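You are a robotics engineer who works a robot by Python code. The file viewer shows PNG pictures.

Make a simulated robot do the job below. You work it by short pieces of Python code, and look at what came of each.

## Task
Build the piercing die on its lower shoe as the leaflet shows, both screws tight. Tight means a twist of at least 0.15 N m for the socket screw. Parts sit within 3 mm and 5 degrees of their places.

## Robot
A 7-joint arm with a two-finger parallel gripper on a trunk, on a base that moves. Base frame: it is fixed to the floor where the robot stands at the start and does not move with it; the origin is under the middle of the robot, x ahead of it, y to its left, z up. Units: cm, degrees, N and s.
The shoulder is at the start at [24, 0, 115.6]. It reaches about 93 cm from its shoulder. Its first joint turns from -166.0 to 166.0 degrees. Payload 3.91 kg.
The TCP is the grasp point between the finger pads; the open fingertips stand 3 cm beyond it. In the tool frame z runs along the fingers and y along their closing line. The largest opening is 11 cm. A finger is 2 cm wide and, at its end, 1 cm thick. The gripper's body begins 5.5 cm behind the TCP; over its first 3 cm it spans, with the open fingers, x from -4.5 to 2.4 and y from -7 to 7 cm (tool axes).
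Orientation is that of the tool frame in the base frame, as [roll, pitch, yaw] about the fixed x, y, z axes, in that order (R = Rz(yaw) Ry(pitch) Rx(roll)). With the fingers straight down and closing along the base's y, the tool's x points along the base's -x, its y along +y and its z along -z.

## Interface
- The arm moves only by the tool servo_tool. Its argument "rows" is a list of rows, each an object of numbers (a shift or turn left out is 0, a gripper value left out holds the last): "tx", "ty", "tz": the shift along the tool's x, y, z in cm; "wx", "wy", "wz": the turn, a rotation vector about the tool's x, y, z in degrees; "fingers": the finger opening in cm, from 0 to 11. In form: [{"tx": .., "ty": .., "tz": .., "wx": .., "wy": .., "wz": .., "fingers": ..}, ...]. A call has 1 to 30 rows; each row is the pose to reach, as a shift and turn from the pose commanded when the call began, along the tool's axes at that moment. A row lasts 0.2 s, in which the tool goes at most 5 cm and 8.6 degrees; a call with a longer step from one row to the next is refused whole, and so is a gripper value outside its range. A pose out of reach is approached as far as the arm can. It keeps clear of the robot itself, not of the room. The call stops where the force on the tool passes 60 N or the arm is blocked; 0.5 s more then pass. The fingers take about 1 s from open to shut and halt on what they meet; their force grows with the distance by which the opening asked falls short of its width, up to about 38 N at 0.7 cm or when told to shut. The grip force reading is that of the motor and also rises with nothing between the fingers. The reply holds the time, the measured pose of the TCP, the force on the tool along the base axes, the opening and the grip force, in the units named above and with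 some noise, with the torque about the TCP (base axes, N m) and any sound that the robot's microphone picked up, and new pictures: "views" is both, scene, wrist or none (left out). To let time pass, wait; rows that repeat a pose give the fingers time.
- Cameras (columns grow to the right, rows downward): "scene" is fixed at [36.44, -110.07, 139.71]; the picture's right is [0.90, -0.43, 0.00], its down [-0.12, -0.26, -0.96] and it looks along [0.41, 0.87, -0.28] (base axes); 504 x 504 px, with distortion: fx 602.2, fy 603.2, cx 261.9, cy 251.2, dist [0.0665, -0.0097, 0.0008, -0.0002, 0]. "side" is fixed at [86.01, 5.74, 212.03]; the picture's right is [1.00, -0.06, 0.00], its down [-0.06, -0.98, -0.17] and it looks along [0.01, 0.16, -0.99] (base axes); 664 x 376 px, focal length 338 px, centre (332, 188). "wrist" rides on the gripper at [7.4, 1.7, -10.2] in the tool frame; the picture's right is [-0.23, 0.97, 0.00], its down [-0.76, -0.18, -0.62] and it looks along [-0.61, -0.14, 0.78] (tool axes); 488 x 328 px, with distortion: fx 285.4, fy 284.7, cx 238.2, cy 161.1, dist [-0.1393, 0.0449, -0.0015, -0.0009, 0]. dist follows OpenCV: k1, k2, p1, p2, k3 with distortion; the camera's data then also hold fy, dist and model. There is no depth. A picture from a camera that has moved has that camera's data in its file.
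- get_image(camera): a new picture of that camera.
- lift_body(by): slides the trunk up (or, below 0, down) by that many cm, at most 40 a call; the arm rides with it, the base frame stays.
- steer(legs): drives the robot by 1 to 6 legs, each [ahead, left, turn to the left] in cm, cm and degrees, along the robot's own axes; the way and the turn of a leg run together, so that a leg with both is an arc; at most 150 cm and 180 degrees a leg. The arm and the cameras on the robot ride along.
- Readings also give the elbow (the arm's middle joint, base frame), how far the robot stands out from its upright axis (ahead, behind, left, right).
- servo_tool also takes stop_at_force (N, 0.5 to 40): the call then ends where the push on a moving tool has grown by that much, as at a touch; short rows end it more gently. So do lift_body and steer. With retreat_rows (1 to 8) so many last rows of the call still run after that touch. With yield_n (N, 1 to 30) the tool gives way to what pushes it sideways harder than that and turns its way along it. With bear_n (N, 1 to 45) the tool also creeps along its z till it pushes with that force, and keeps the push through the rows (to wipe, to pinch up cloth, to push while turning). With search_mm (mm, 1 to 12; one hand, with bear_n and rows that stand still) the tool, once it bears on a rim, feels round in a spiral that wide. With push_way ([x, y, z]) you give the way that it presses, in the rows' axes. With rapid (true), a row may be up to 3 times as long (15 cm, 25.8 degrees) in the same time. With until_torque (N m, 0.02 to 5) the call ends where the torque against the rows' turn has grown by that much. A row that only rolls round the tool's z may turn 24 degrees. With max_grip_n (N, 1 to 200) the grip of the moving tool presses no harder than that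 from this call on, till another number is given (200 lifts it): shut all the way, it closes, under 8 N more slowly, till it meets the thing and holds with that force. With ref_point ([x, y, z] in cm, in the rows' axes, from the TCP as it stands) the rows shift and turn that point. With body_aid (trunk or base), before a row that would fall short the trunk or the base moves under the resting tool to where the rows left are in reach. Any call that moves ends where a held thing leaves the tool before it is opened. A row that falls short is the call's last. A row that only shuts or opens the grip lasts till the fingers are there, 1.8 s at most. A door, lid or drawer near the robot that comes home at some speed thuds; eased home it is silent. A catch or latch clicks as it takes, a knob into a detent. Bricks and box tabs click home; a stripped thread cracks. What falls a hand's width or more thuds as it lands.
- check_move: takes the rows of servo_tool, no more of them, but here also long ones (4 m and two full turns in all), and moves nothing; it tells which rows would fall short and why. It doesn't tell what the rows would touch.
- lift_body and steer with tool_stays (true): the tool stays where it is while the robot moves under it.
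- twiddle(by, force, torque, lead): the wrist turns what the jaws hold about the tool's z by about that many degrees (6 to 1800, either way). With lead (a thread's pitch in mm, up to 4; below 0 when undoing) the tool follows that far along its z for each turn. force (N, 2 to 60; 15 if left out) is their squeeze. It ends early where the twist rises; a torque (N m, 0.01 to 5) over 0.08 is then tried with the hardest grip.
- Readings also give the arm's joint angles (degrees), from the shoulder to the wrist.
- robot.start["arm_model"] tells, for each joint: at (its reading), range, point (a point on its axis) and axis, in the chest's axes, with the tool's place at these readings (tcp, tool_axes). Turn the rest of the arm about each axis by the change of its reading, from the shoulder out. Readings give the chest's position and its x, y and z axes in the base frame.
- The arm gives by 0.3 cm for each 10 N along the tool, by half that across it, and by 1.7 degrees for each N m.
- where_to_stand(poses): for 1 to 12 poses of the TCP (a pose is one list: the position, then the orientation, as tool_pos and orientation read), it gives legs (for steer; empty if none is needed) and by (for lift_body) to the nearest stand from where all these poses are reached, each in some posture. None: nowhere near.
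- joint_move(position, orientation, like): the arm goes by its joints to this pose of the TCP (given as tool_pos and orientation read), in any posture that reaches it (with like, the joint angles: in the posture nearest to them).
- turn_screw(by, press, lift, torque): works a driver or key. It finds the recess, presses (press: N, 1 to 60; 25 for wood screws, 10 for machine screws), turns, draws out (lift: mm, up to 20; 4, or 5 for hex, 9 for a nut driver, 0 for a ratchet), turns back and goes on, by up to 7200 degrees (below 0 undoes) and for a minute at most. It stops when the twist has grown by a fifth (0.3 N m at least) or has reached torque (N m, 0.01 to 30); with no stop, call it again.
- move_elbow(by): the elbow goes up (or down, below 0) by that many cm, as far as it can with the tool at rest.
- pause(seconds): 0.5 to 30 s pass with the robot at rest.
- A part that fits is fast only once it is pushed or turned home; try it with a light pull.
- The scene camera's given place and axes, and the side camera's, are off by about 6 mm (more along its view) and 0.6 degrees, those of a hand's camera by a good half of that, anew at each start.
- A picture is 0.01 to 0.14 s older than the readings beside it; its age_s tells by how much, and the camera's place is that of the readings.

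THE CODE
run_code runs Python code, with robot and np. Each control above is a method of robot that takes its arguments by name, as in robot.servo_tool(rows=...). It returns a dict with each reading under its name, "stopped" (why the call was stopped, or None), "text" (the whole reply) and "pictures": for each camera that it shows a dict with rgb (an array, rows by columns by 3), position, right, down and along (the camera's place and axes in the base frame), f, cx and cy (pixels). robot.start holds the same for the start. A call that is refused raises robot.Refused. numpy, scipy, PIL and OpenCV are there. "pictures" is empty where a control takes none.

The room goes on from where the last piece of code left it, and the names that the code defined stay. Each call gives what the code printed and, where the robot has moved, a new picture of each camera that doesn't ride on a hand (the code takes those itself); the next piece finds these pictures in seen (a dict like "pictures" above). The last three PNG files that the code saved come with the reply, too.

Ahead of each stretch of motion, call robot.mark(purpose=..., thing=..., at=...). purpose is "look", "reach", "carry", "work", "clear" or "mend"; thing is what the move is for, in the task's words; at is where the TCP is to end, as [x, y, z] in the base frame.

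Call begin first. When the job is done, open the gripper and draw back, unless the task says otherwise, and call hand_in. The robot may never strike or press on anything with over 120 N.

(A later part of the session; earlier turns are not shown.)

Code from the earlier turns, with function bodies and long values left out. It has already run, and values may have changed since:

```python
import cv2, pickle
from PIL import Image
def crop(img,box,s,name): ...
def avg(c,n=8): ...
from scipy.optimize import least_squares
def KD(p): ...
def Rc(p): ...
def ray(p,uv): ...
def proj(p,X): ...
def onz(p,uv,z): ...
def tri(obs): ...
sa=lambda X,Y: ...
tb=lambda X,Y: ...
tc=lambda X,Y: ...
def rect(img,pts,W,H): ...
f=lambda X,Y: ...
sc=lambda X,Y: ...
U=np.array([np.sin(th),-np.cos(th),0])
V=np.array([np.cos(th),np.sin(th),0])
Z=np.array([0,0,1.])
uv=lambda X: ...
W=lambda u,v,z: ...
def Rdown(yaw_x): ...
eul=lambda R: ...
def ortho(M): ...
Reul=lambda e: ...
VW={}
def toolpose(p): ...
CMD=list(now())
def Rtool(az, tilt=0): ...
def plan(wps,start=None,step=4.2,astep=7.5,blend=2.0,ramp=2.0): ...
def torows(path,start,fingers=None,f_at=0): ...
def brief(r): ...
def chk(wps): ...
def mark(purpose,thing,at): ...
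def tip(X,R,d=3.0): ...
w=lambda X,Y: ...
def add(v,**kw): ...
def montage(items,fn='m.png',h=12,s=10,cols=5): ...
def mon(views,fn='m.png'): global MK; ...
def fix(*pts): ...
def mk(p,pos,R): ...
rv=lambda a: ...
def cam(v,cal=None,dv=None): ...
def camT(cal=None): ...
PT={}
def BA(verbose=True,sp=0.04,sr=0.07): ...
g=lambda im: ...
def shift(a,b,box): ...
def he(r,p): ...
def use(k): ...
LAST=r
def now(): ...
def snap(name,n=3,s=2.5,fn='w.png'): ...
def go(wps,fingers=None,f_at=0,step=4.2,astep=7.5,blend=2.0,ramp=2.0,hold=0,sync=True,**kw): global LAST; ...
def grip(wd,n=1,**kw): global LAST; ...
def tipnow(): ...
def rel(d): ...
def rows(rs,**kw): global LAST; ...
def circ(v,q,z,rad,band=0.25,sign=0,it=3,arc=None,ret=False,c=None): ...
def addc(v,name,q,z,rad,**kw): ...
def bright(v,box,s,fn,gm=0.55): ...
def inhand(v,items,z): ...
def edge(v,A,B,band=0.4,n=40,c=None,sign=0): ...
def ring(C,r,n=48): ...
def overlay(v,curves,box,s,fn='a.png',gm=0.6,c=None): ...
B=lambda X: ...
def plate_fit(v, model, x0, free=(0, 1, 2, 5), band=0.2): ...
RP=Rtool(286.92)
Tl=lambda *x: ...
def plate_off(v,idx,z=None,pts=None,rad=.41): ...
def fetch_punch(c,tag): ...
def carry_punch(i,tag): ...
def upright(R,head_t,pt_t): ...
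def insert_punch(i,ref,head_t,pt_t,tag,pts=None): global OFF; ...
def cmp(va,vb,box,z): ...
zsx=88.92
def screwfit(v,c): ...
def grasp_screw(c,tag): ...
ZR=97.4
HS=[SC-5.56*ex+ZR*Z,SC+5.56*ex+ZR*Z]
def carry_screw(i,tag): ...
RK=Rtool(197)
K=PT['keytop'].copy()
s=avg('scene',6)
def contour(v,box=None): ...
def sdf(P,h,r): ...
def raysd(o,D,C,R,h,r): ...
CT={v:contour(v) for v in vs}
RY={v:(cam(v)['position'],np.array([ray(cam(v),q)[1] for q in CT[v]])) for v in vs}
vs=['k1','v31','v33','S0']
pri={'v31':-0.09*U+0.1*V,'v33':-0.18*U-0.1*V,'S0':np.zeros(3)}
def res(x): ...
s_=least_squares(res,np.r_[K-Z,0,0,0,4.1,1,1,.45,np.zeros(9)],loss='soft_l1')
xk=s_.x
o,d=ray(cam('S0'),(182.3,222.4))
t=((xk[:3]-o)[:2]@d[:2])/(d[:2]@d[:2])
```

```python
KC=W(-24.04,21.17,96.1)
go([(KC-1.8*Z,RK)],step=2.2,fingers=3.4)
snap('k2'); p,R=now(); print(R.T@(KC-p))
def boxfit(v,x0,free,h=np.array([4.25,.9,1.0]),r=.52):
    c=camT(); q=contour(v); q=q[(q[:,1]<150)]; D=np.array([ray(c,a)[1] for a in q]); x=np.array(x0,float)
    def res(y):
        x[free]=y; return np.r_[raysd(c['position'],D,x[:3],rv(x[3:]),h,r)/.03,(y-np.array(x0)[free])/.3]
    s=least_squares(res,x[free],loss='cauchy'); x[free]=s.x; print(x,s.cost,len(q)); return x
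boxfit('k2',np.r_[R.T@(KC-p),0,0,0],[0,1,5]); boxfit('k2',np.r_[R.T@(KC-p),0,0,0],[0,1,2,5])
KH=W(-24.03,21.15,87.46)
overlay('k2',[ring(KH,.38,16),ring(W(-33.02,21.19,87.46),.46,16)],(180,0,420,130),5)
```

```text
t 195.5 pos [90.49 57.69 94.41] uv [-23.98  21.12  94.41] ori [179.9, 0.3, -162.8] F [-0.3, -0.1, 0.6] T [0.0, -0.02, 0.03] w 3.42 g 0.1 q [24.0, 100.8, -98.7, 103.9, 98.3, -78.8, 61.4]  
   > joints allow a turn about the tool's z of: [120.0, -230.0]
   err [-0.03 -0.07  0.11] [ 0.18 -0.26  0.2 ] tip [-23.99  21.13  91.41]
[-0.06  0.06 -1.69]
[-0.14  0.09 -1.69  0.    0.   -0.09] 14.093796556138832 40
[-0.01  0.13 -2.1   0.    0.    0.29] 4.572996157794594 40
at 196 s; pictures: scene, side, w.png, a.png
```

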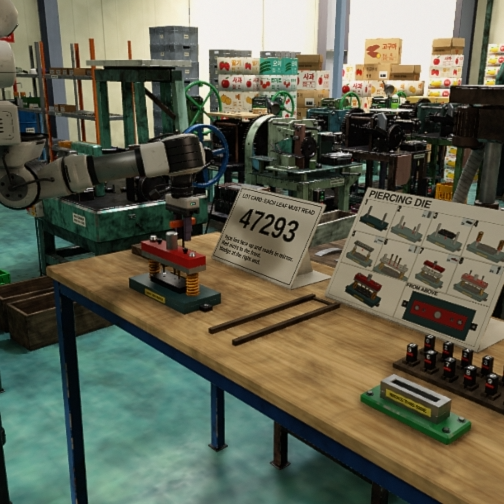

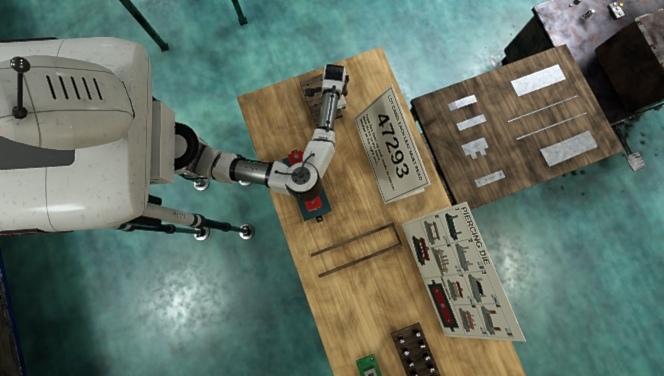

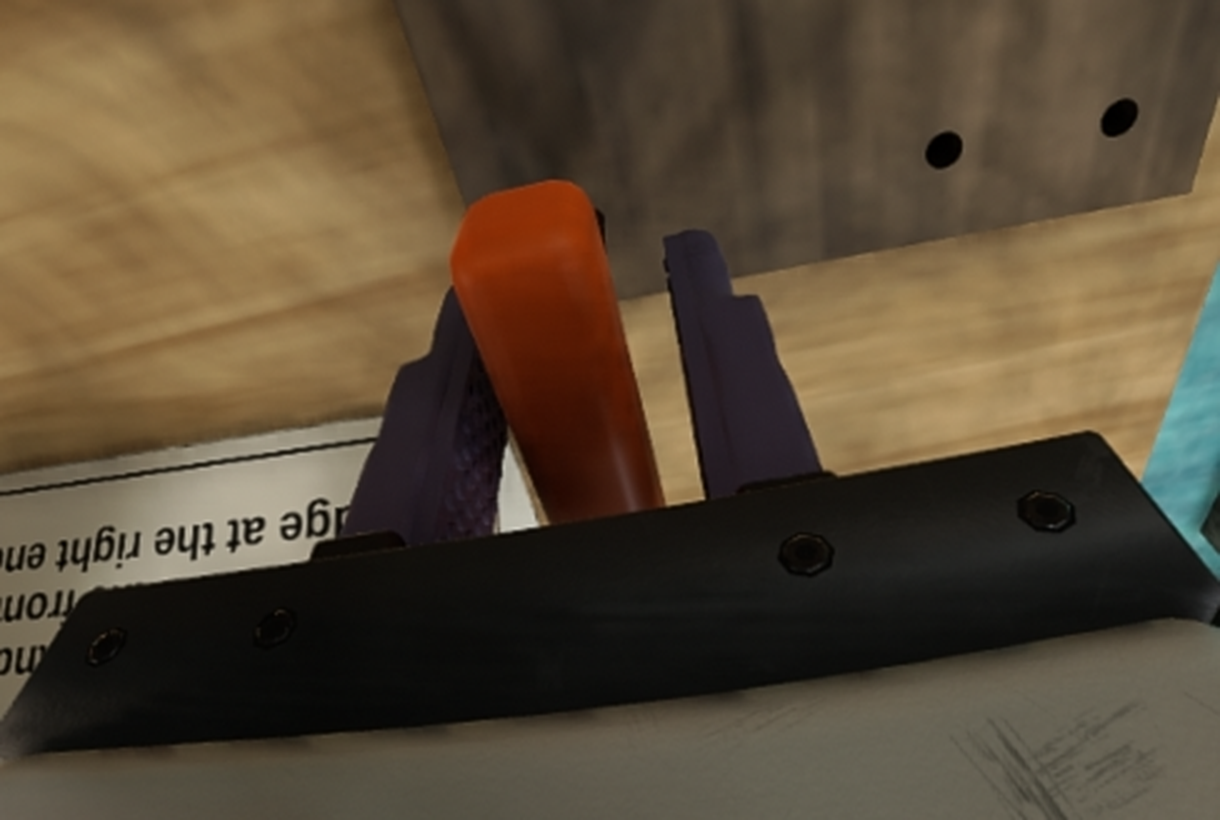

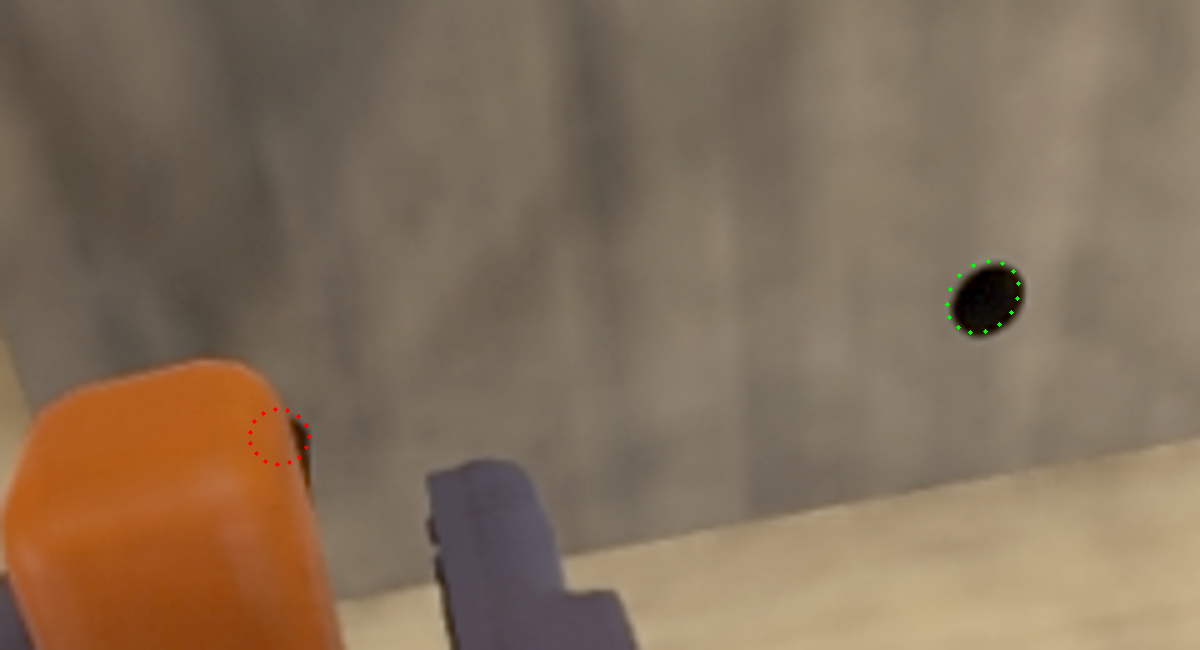

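```python
a=dict(tx=-0.08,ty=0.1,tz=0.4); rows([a,dict(a,fingers=0)],max_grip_n=200)
snap('k3',fn='a.png'); pk,Rk=now(); xb=boxfit('k3',[0,0,-2.3,0,0,0],[0,1,2,5])
assert 1.5<LAST['width']<2.1
ZH=98.7
wp=[(pk+5*Z,Rk),(W(-17,14,108),RK),(W(-8,5,111.5),RK),(HS[0]*[1,1,0]+110.2*Z,RK)]
CMD[:]=now(); chk(wp+[(HS[0]*[1,1,0]+106.5*Z,RK)])
mark('carry','hex key',HS[0]*[1,1,0]+108.3*Z)
go(wp,blend=2.5,step=3.5)
snap('k4'); s=avg('scene',6); VW['k4s']=s; crop(s['rgb'],(135,185,205,265),12,'b.png')
```

```text
t 196.4 pos [90.51 57.8  93.91] uv [-24.08  21.17  93.91] ori [179.9, 0.3, -162.8] F [0.2, -0.3, -0.1] T [-0.02, -0.02, 0.02] w 1.72 g 38.0 q [23.7, 100.4, -99.0, 103.7, 97.9, -78.7, 61.4]  
   > joints allow a turn about the tool's z of: [120.0, -230.0]
   tip [-24.09  21.18  90.91]
[ 0.06  0.05 -2.44  0.    0.    0.  ] 2.8354541427291435 47
every row is in reach
t 199.5 pos [ 76.69  34.44 110.41] uv [ -5.89   1.03 110.41] ori [-179.9, -0.1, -163.2] F [-0.1, 0.0, -0.8] T [0.02, 0.03, -0.03] w 1.72 g 37.6 q [72.1, 104.8, -66.0, 134.0, 117.3, -96.1, 49.8]  
   > joints allow a turn about the tool's z of: [50.0, -230.0]
   err [-0.05  0.22  0.21] [-0.12  0.07 -0.2 ] tip [ -5.88   1.02 107.41]
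at 199 s; pictures: scene, side, a.png, w.png, b.png
```

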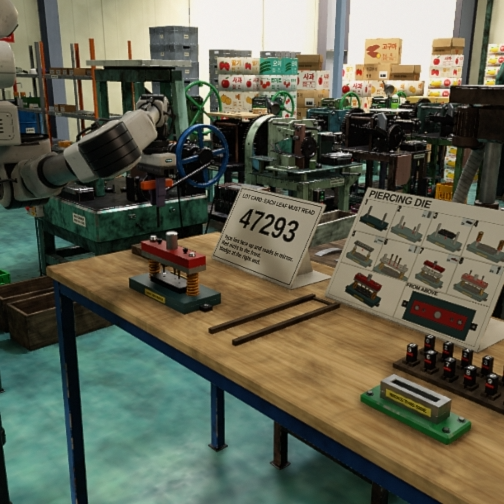

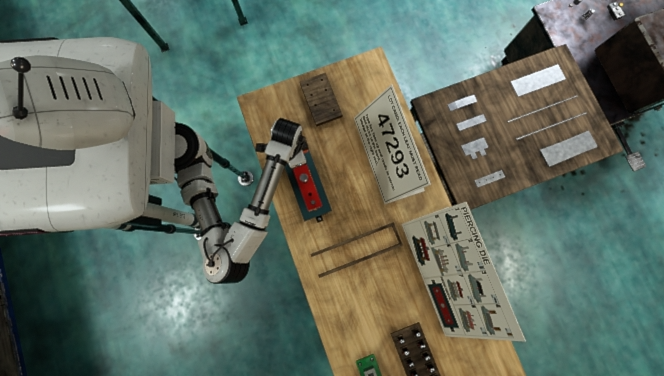

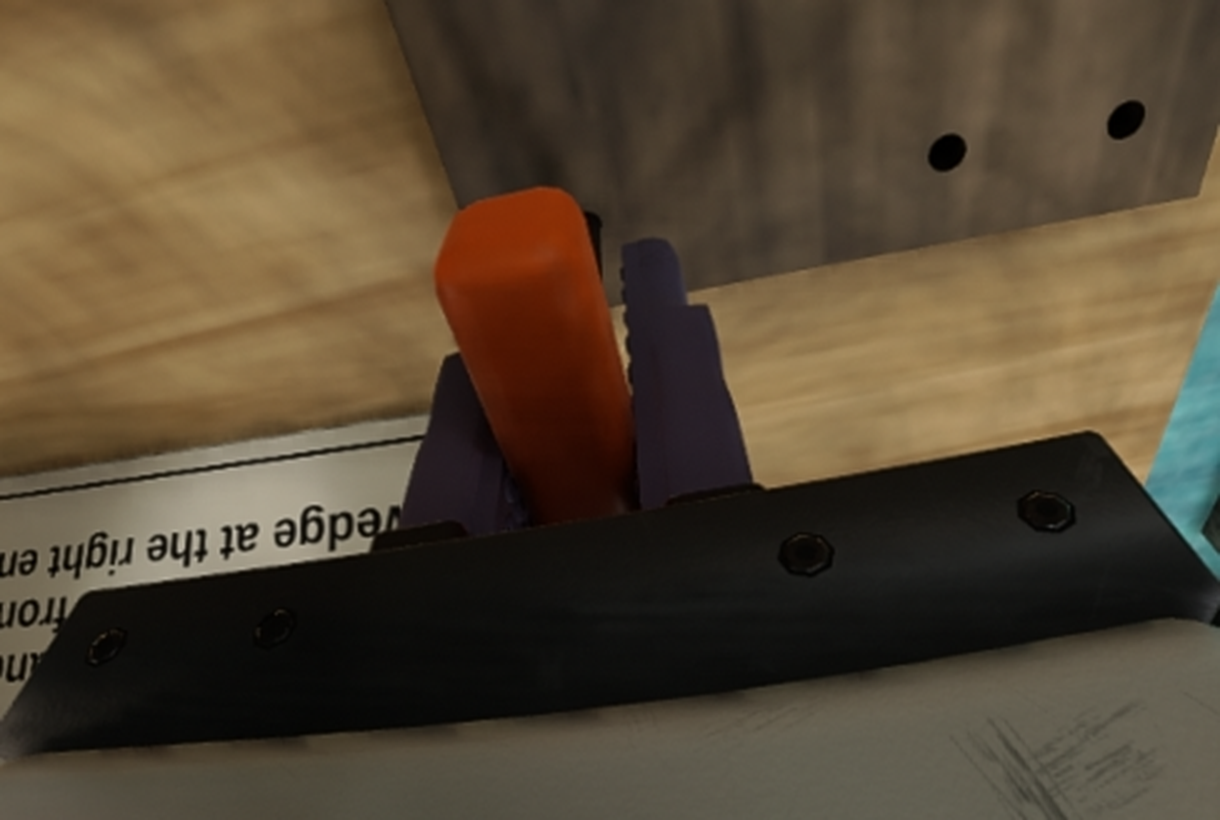

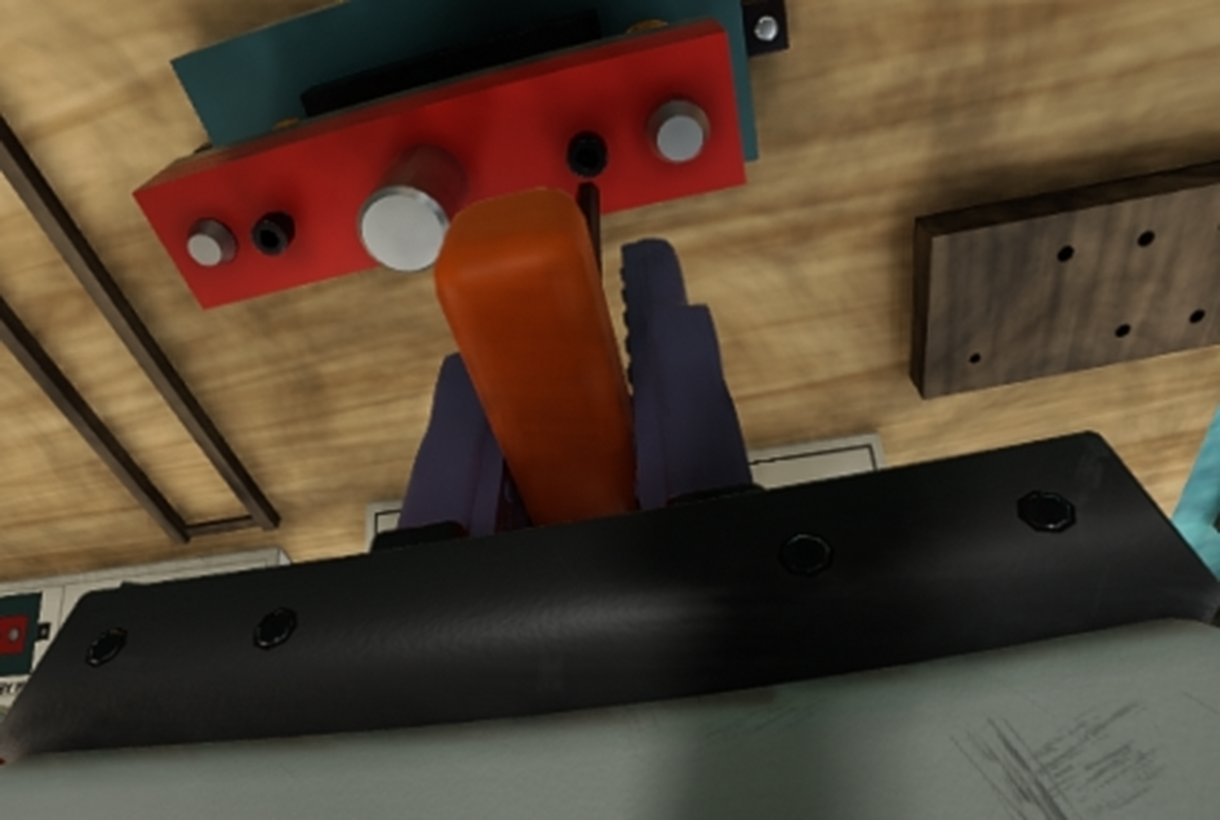

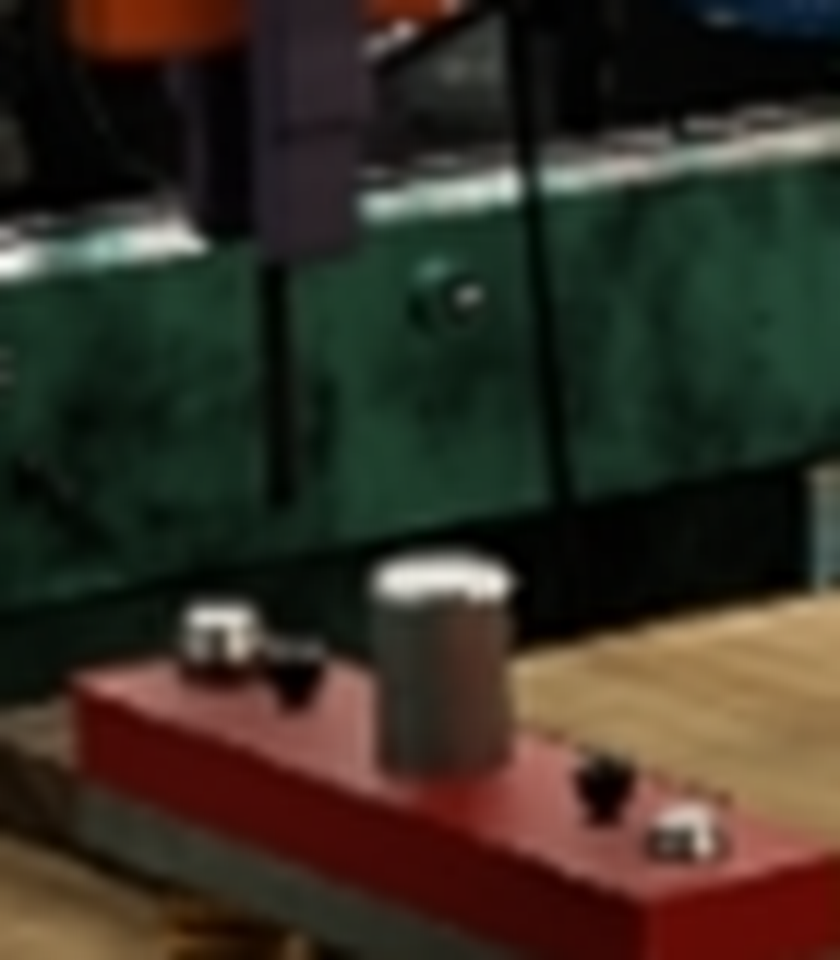

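```python
p,R=now()
a=circ('k4',w(680,139),PT['postLtop'][2],.69,band=.12); b=circ('k4',w(205,249),PT['postRtop'][2],.6,band=.12); print(uv(a[1]),a[2:],uv(b[1]),b[2:])
OFF=(a[1]-PT['postLtop'])
for q in [(586,159),(268,238)]: print([uv(onz(cam('k4'),w(*q),z)) for z in (98.5,98.8)])
cs=cam(VW['k4s']); 
def zon(c,q,X):
    o,d=ray(c,q); t=((X-o)[:2]@d[:2])/(d[:2]@d[:2]); return o+d*t
f_=lambda X,Y:(135+X/12-.5,185+Y/12-.5)
print('tip',uv(zon(cs,f_(281,507),p)),'head',uv(zon(cs,f_(293,648),HS[0])),uv(zon(cs,f_(604,760),HS[1])),'post',uv(zon(cs,f_(220,613),PT['postLtop'])))
overlay('k4',[ring(p+R@np.array([0,0,z]),.29,12) for z in (8.5,5.5,3)]+[ring(HS[0]*[1,1,0]+OFF+98.65*Z,.65,20)],(215,45,260,120),14,gm=.8)
```

```text
[-8.73  1.14 98.57] (np.float64(1.4179916187959294), np.float64(1.0)) [ 8.34  1.   98.01] (np.float64(1.213055786139713), np.float64(1.0))
[array([-5.73,  1.12, 98.5 ]), array([-5.76,  1.02, 98.8 ])]
[array([ 5.5 ,  1.04, 98.5 ]), array([ 5.32,  0.94, 98.8 ])]
tip [ -5.91   1.   101.67] head [-5.68  0.99 98.63] [ 5.51  1.02 98.59] post [-8.53  1.03 98.82]
at 199 s; pictures: a.png
```

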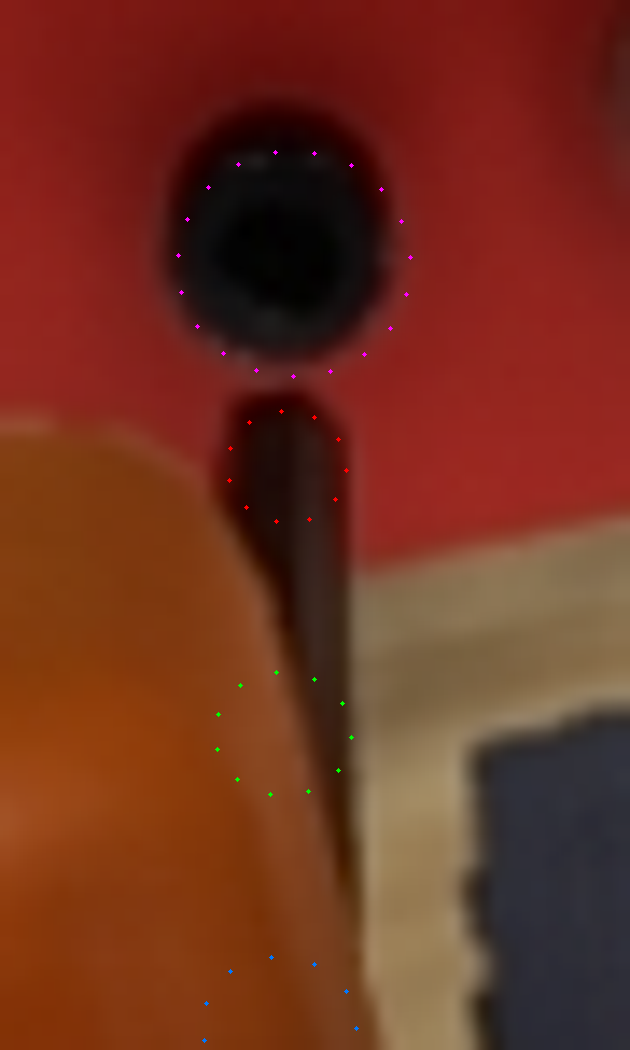

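```python
Q=W(-5.76,1.01,108.05); CMD[:]=now()
for azs in ([197,137,90],[197,257,317,377],[287,197,107]):
    chk([(Q-(1*Z if i else 0),Rtool(a)) for i,a in enumerate(azs)])
```

```text
every row is in reach
would fall short: row 4 (row 4: the arm would meet the robot's body; short by 0.0 cm and 52.0 degrees; another posture of the arm reaches the last pose; with body_aid the robot looks for a place from which the rows are in reach)
every row is in reach
at 199 s; pictures: scene, side
```

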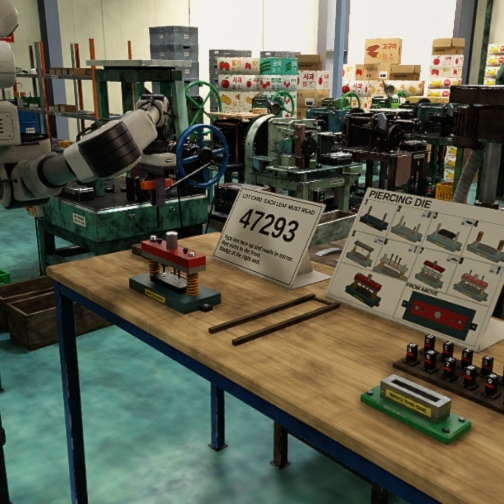

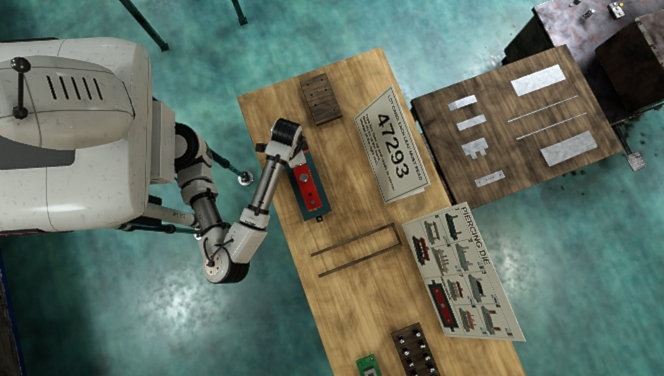

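```python
kt=np.array([0.05,-0.01,8.6])
def key_check(tag,i,zh=98.58):
    snap(tag); p,R=now(); c=cam(tag)
    qa=circ(tag,proj(c,PT['postLtop'])[0],PT['postLtop'][2],.69,band=.22,it=5,sign=-1); qb=circ(tag,proj(c,PT['postRtop'])[0],PT['postRtop'][2],.6,band=.22,it=5,sign=-1); print(qa[2:],qb[2:])
    s=least_squares(lambda d:np.r_[(proj(c,[PT['postLtop']+d,PT['postRtop']+d])-[qa[0],qb[0]]).ravel()/.3,d/.2],np.zeros(3)); d=s.x; print('frame off',d@U,d@V,d[2],s.fun[:4]*.3)
    H=HS[i]*[1,1,0]+zh*Z+d; e=p+R@kt-H; print('tip-head',e@U,e@V,e[2])
    overlay(tag,[ring(p+R@kt,.29,12),ring(H,.65,20)],(215,50,260,100),14,gm=.7); return H,e
go([(Q-RK@[kt[0],kt[1],0],RK)],step=1)
H,e=key_check('k5',0); s=avg('scene',4); crop(s['rgb'],(140,215,190,255),18,'b.png')
```

```text
t 200.8 pos [ 76.72  34.28 107.81] uv [ -5.73   1.01 107.81] ori [-179.9, -0.1, -163.2] F [0.0, 0.2, 0.4] T [0.05, 0.01, 0.01] w 1.72 g 38.4 q [72.0, 103.1, -69.4, 135.7, 113.8, -94.5, 50.4]  
   > joints allow a turn about the tool's z of: [70.0, -230.0]
   err [-0.04 -0.06 -0.24] [-0.12  0.07 -0.2 ] tip [ -5.72   1.   104.81]
(np.float64(1.4176408774437887), np.float64(1.0)) (np.float64(1.2099242304328925), np.float64(1.0))
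frame off -0.07079524470516245 -0.10018799307624444 0.12422115387443451 [-0.08 -0.18  0.1   0.22]
tip-head 0.032196219171119714 0.03299877895856501 0.5059097628724487
at 201 s; pictures: scene, side, w.png, a.png, b.png
```

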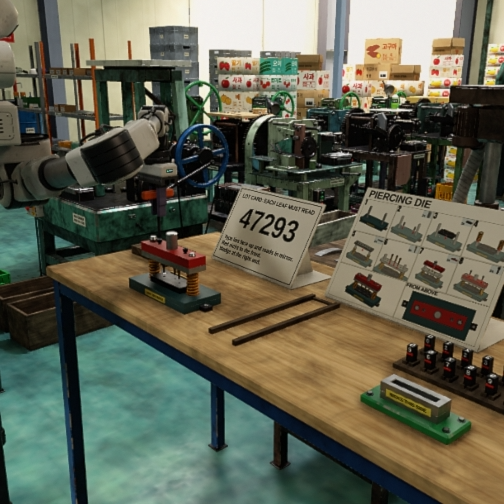

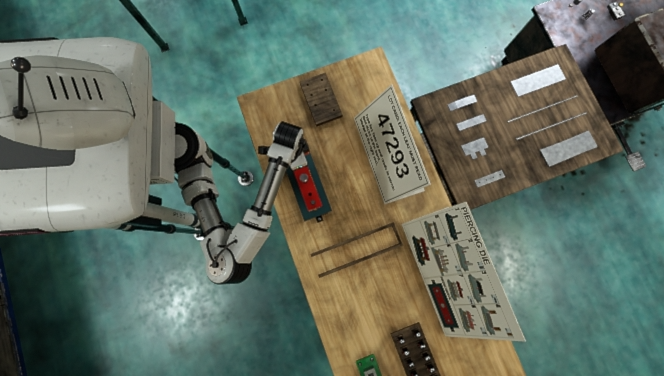

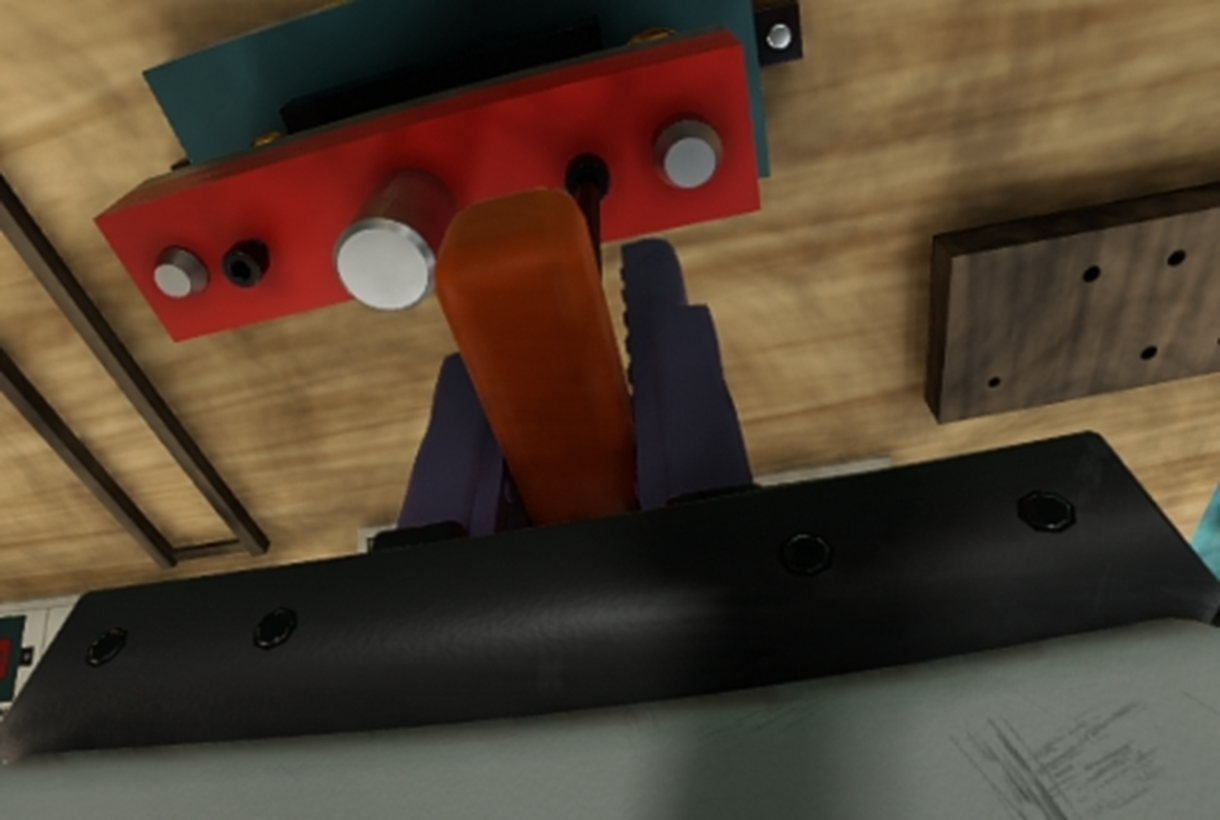

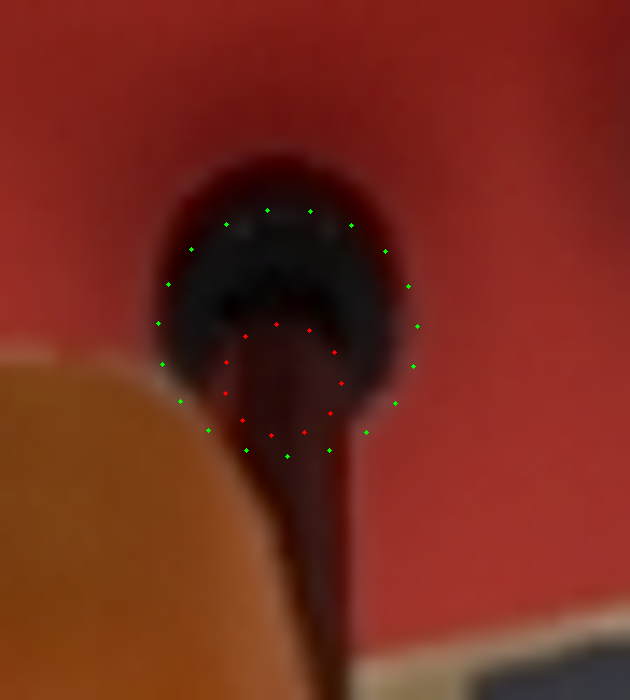

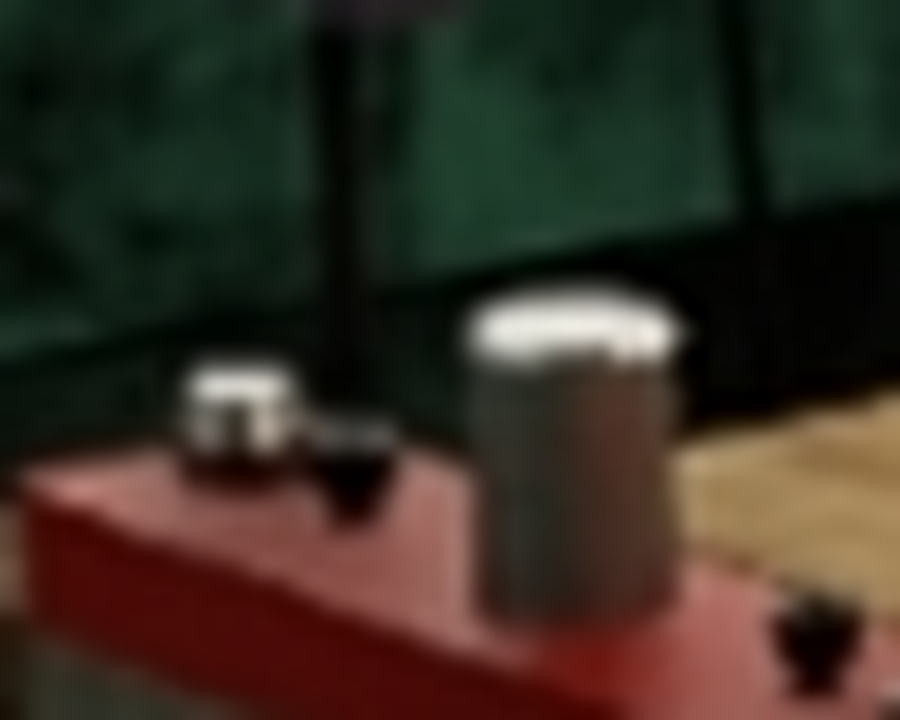

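```python
mark('work','socket screw',now()[0]-1.3*Z)
LAST=robot.turn_screw(by=3600,press=10,lift=5,torque=0.4); brief(LAST)
snap('k6'); s=avg('scene',6); crop(s['rgb'],(140,215,190,255),18,'b.png'); p,R=now(); print(uv(p+R@kt))
```

```text
t 263.5 pos [ 76.47  34.27 107.19] uv [ -5.79   0.77 107.19] ori [179.3, 1.9, -70.1] F [0.0, -0.8, -0.2] T [0.0, -0.04, -0.02] w 1.72 g 38.6 q [71.9, 99.8, -69.7, 135.8, 113.3, -95.7, -42.7] STOP the bit has found no recess
   > mean force: [-0.05, 0.01, 3.19]
   > turned: 0.0
   > stopped: the bit has found no recess
[-6.02  0.66 98.59]
at 264 s; pictures: scene, side, w.png, b.png
```

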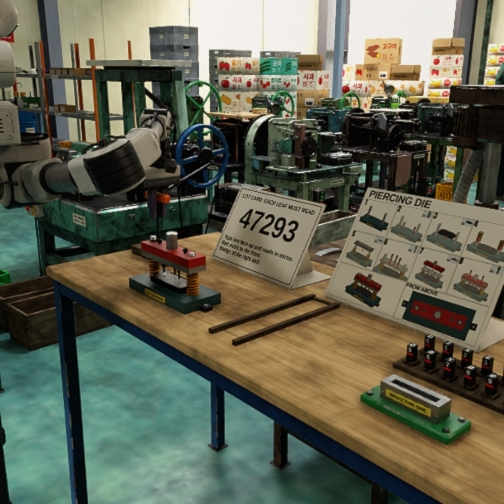

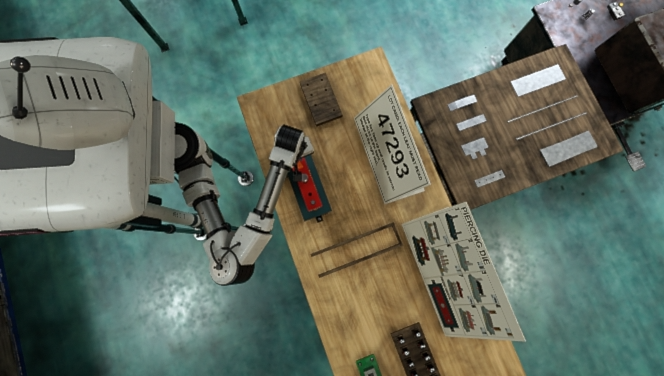

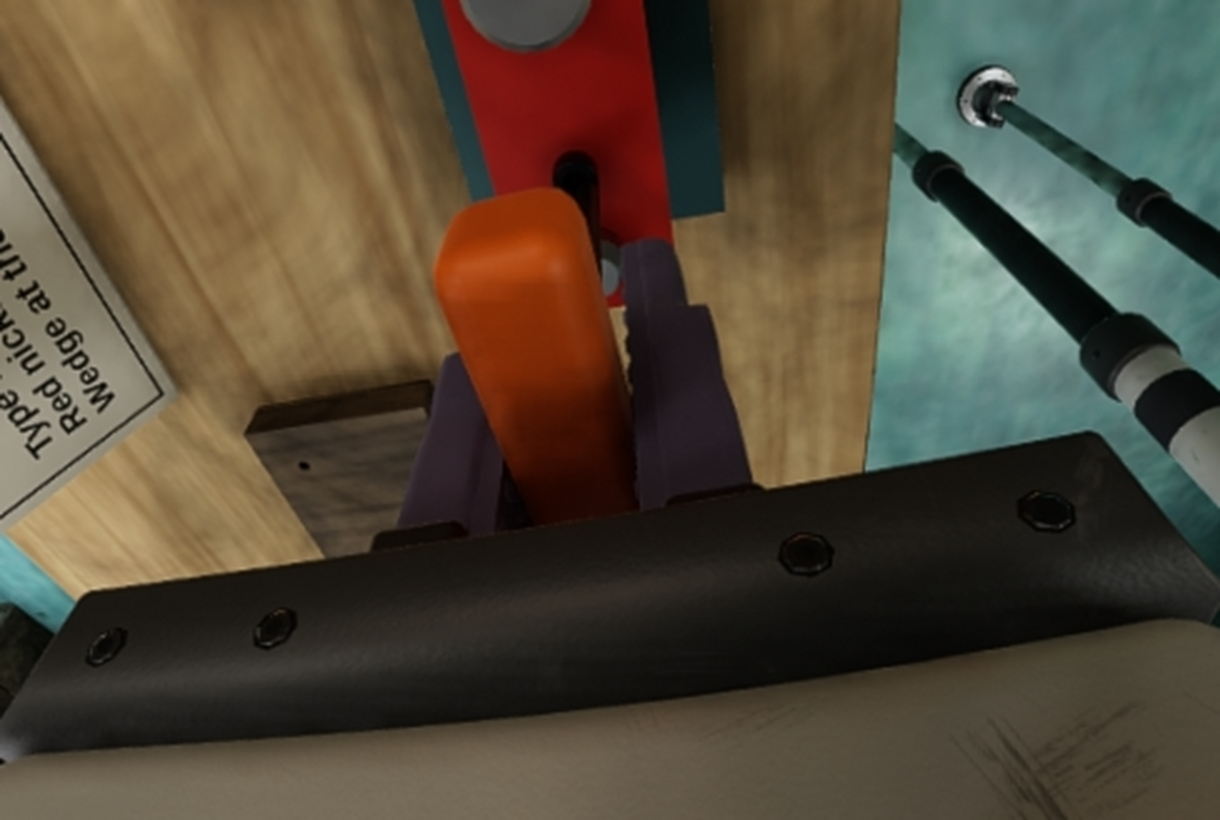

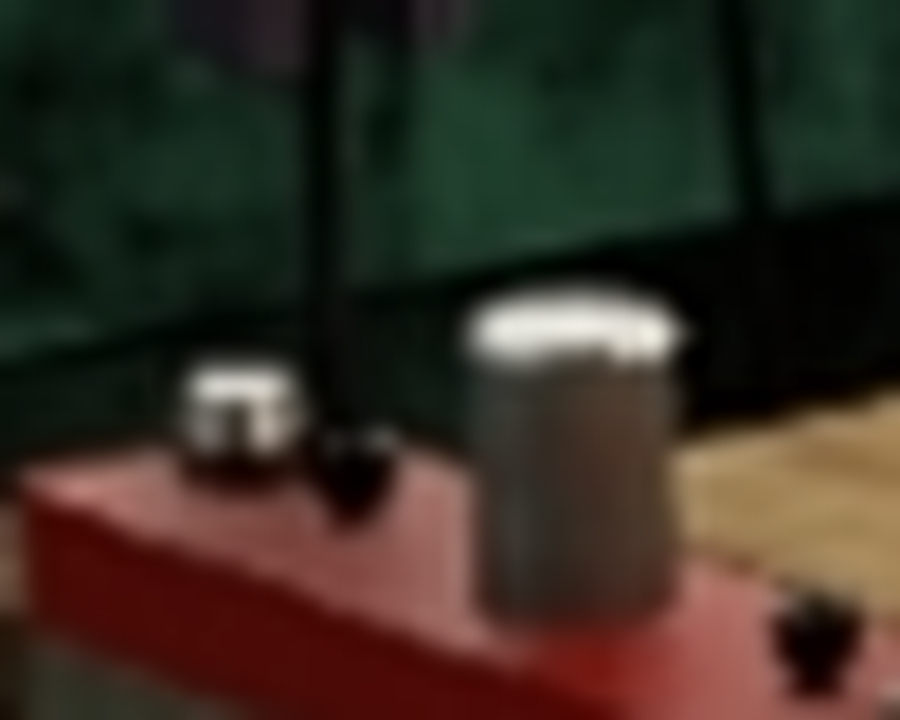

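```python
print(LAST['text'])
snap('k6',n=10,fn=None); boxfit('k6',xb,[0,1,2,5]); boxfit('k5',xb,[0,1,2,5])
p,R=now()
a=circ('k6',w(576,176),98.55,.65,band=.15,sign=1,arc=(40,140)); print(uv(a[1]),a[2:])
edge('k6',W(-6,-1.5,ZR),W(0,-1.53,ZR)); edge('k6',W(-5,3.5,ZR),W(0,3.47,ZR))
crop((255*(np.hstack([VW['k4']['rgb'][45:95,215:255],VW['k5']['rgb'][45:95,215:255],VW['k6']['rgb'][45:95,215:255]])/255.)**.5).astype(np.uint8),(0,0,120,50),13,'a.png')
crop((255*(np.hstack([VW['s1a']['rgb'][75:125,220:260],VW['s1b']['rgb'][95:145,215:255],VW['s2b']['rgb'][95:145,215:255]])/255.)**.45).astype(np.uint8),(0,0,120,50),13,'b.png')
```

```text
time: 263.5
tool_pos: [76.47, 34.27, 107.19]
orientation: [179.3, 1.9, -70.1]
force: [0.0, -0.8, -0.2]
mean force: [-0.05, 0.01, 3.19]
ft_torque: [0.0, -0.04, -0.02]
width: 1.72
gripper_force: 38.6
joint angles: [71.9, 99.8, -69.7, 135.8, 113.3, -95.7, -42.7]
elbow: [60.03, 2.35, 122.34]
trunk travel left (down, up): [-66.4, 1.8]
robot x, y, heading: [22.22, 34.58, -0.1]
stands out: [60.9, 34.0, 34.0, 38.9]
chest position: [36.09, 34.75, 114.94]
chest axes: [[1.0, 0.0022, 0.0001], [-0.0022, 1.0, 0.0], [-0.0001, 0.0, 1.0]]
turned: 0.0
stopped: the bit has found no recess
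[ 2.37  0.07 -4.34  0.    0.   18.58] 45.11010065303036 51
[ 2.75  1.29 -9.26  0.    0.   -0.05] 45.39896502204904 50
[-5.44  1.   98.55] (np.float64(1.0579590963093797), np.float64(0.88))
k6 edge [-6.   -1.58 97.4 ] [-0.   -1.62 97.4 ] ang -0.34 inl 1.00 n 28
k6 edge [-5.    3.41 97.4 ] [-0.    3.38 97.4 ] ang -0.39 inl 1.00 n 33
at 264 s; pictures: a.png, b.png
```

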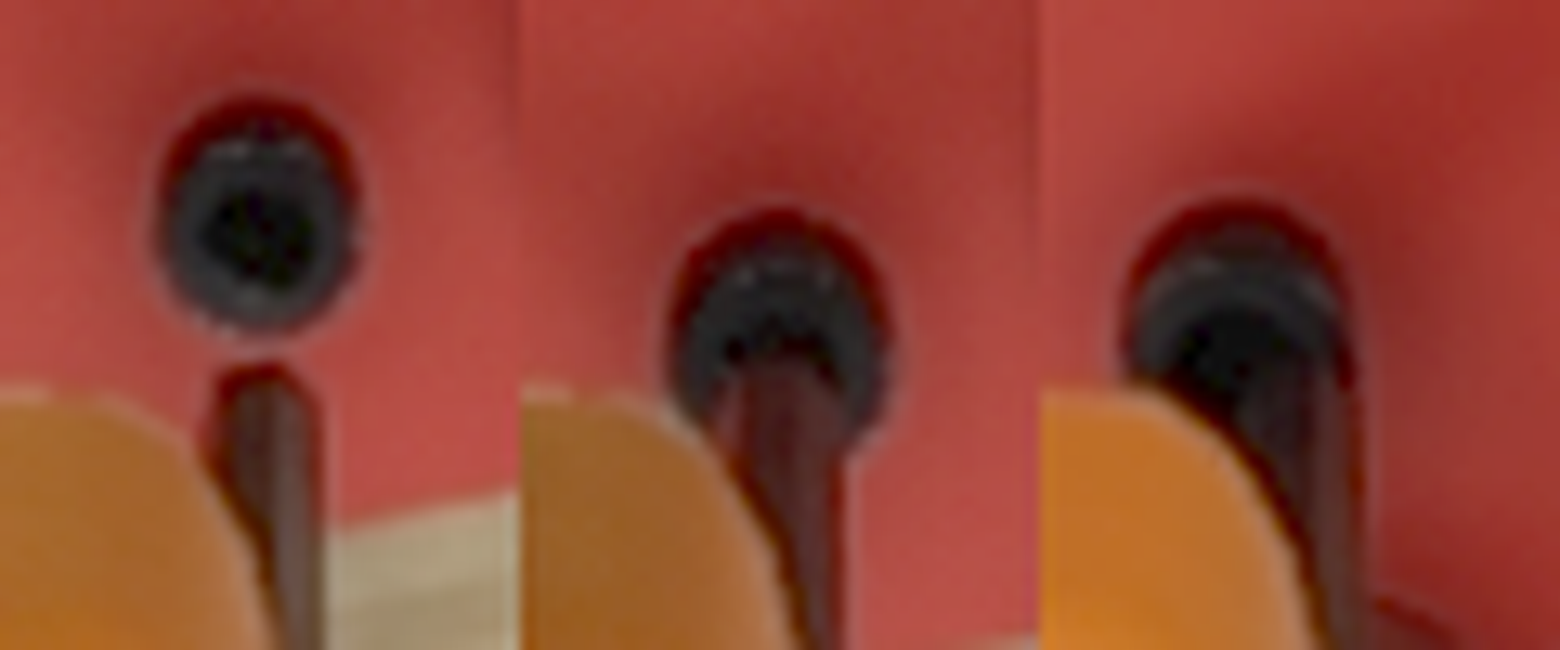

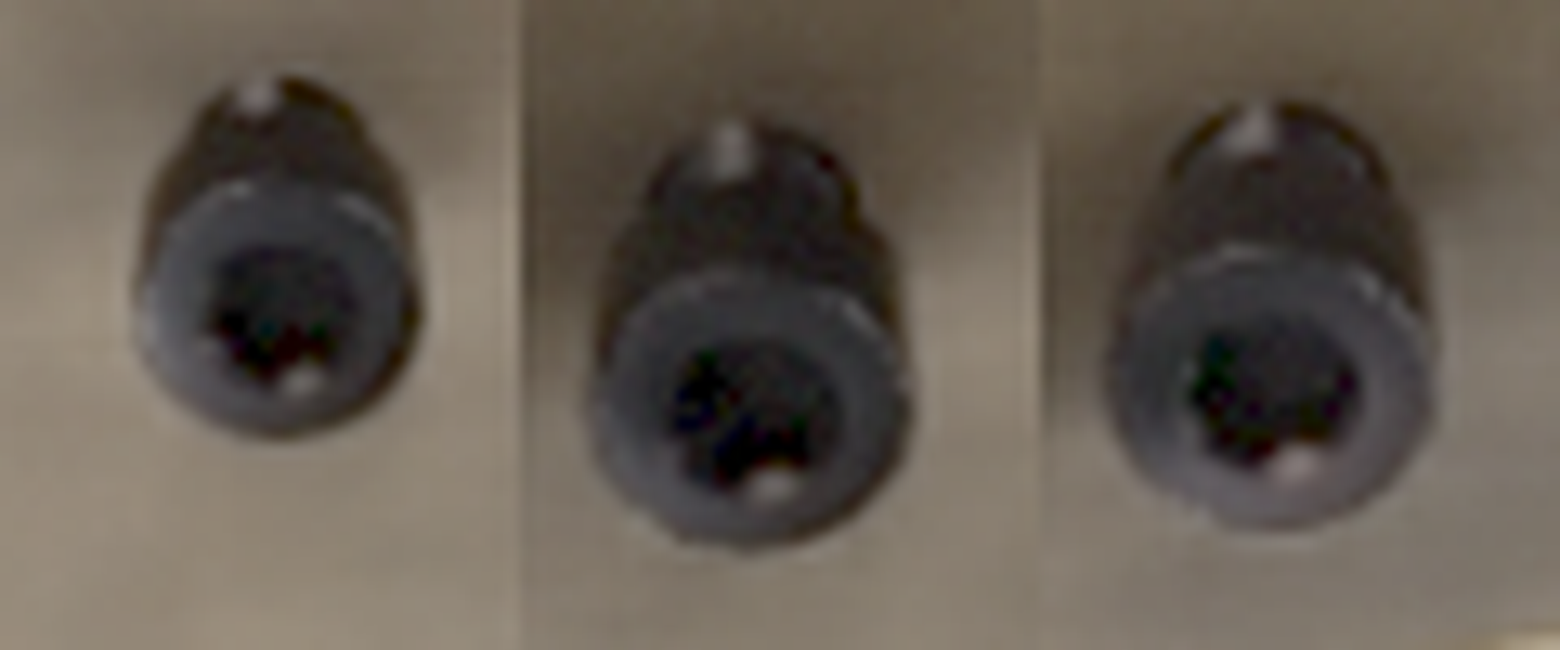

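```python
c=camT(); tipT=onz(c,(235.1,76.5),8.6); sockT=onz(c,(229.5,72.0),8.6); print(tipT,sockT); kt=tipT.copy()
p,R=now(); S=p+R@sockT; print(uv(S))
RU=Rtool(290)
mark('mend','socket screw',S+8.8*Z)
go([(p+0.25*Z,R),(S+0.25*Z-RU@kt,RU)],step=.25,astep=1.2,blend=.05,ramp=0)
def zoom(tag):
    snap(tag,n=8,fn=None); crop((255*(VW[tag]['rgb'][50:100,210:260]/255.)**.5).astype(np.uint8),(0,0,50,50),20,'a.png')
    s=avg('scene',6); VW[tag+'s']=s; crop(s['rgb'],(140,215,210,265),14,'b.png'); p,R=now(); print('keytip',uv(p+R@kt))
zoom('k7')
```

```text
[0.06 0.02 8.6 ] [ 0.46 -0.28  8.6 ]
[-5.63  0.95 98.58]
t 264.4 pos [ 76.84  34.39 107.5 ] uv [ -5.8    1.16 107.5 ] ori [179.9, 0.2, -70.0] F [-0.3, 0.2, 0.2] T [0.0, 0.01, 0.03] w 1.72 g 37.7 q [71.4, 100.7, -69.5, 136.1, 112.4, -96.0, -42.2]  
   > joints allow a turn about the tool's z of: [80.0, -130.0]
   err [0.15 0.16 0.07] [0.15 0.16 0.  ] tip [ -5.81   1.15 104.5 ]
keytip [-5.77  1.12 98.9 ]
at 264 s; pictures: scene, side, a.png, b.png
```

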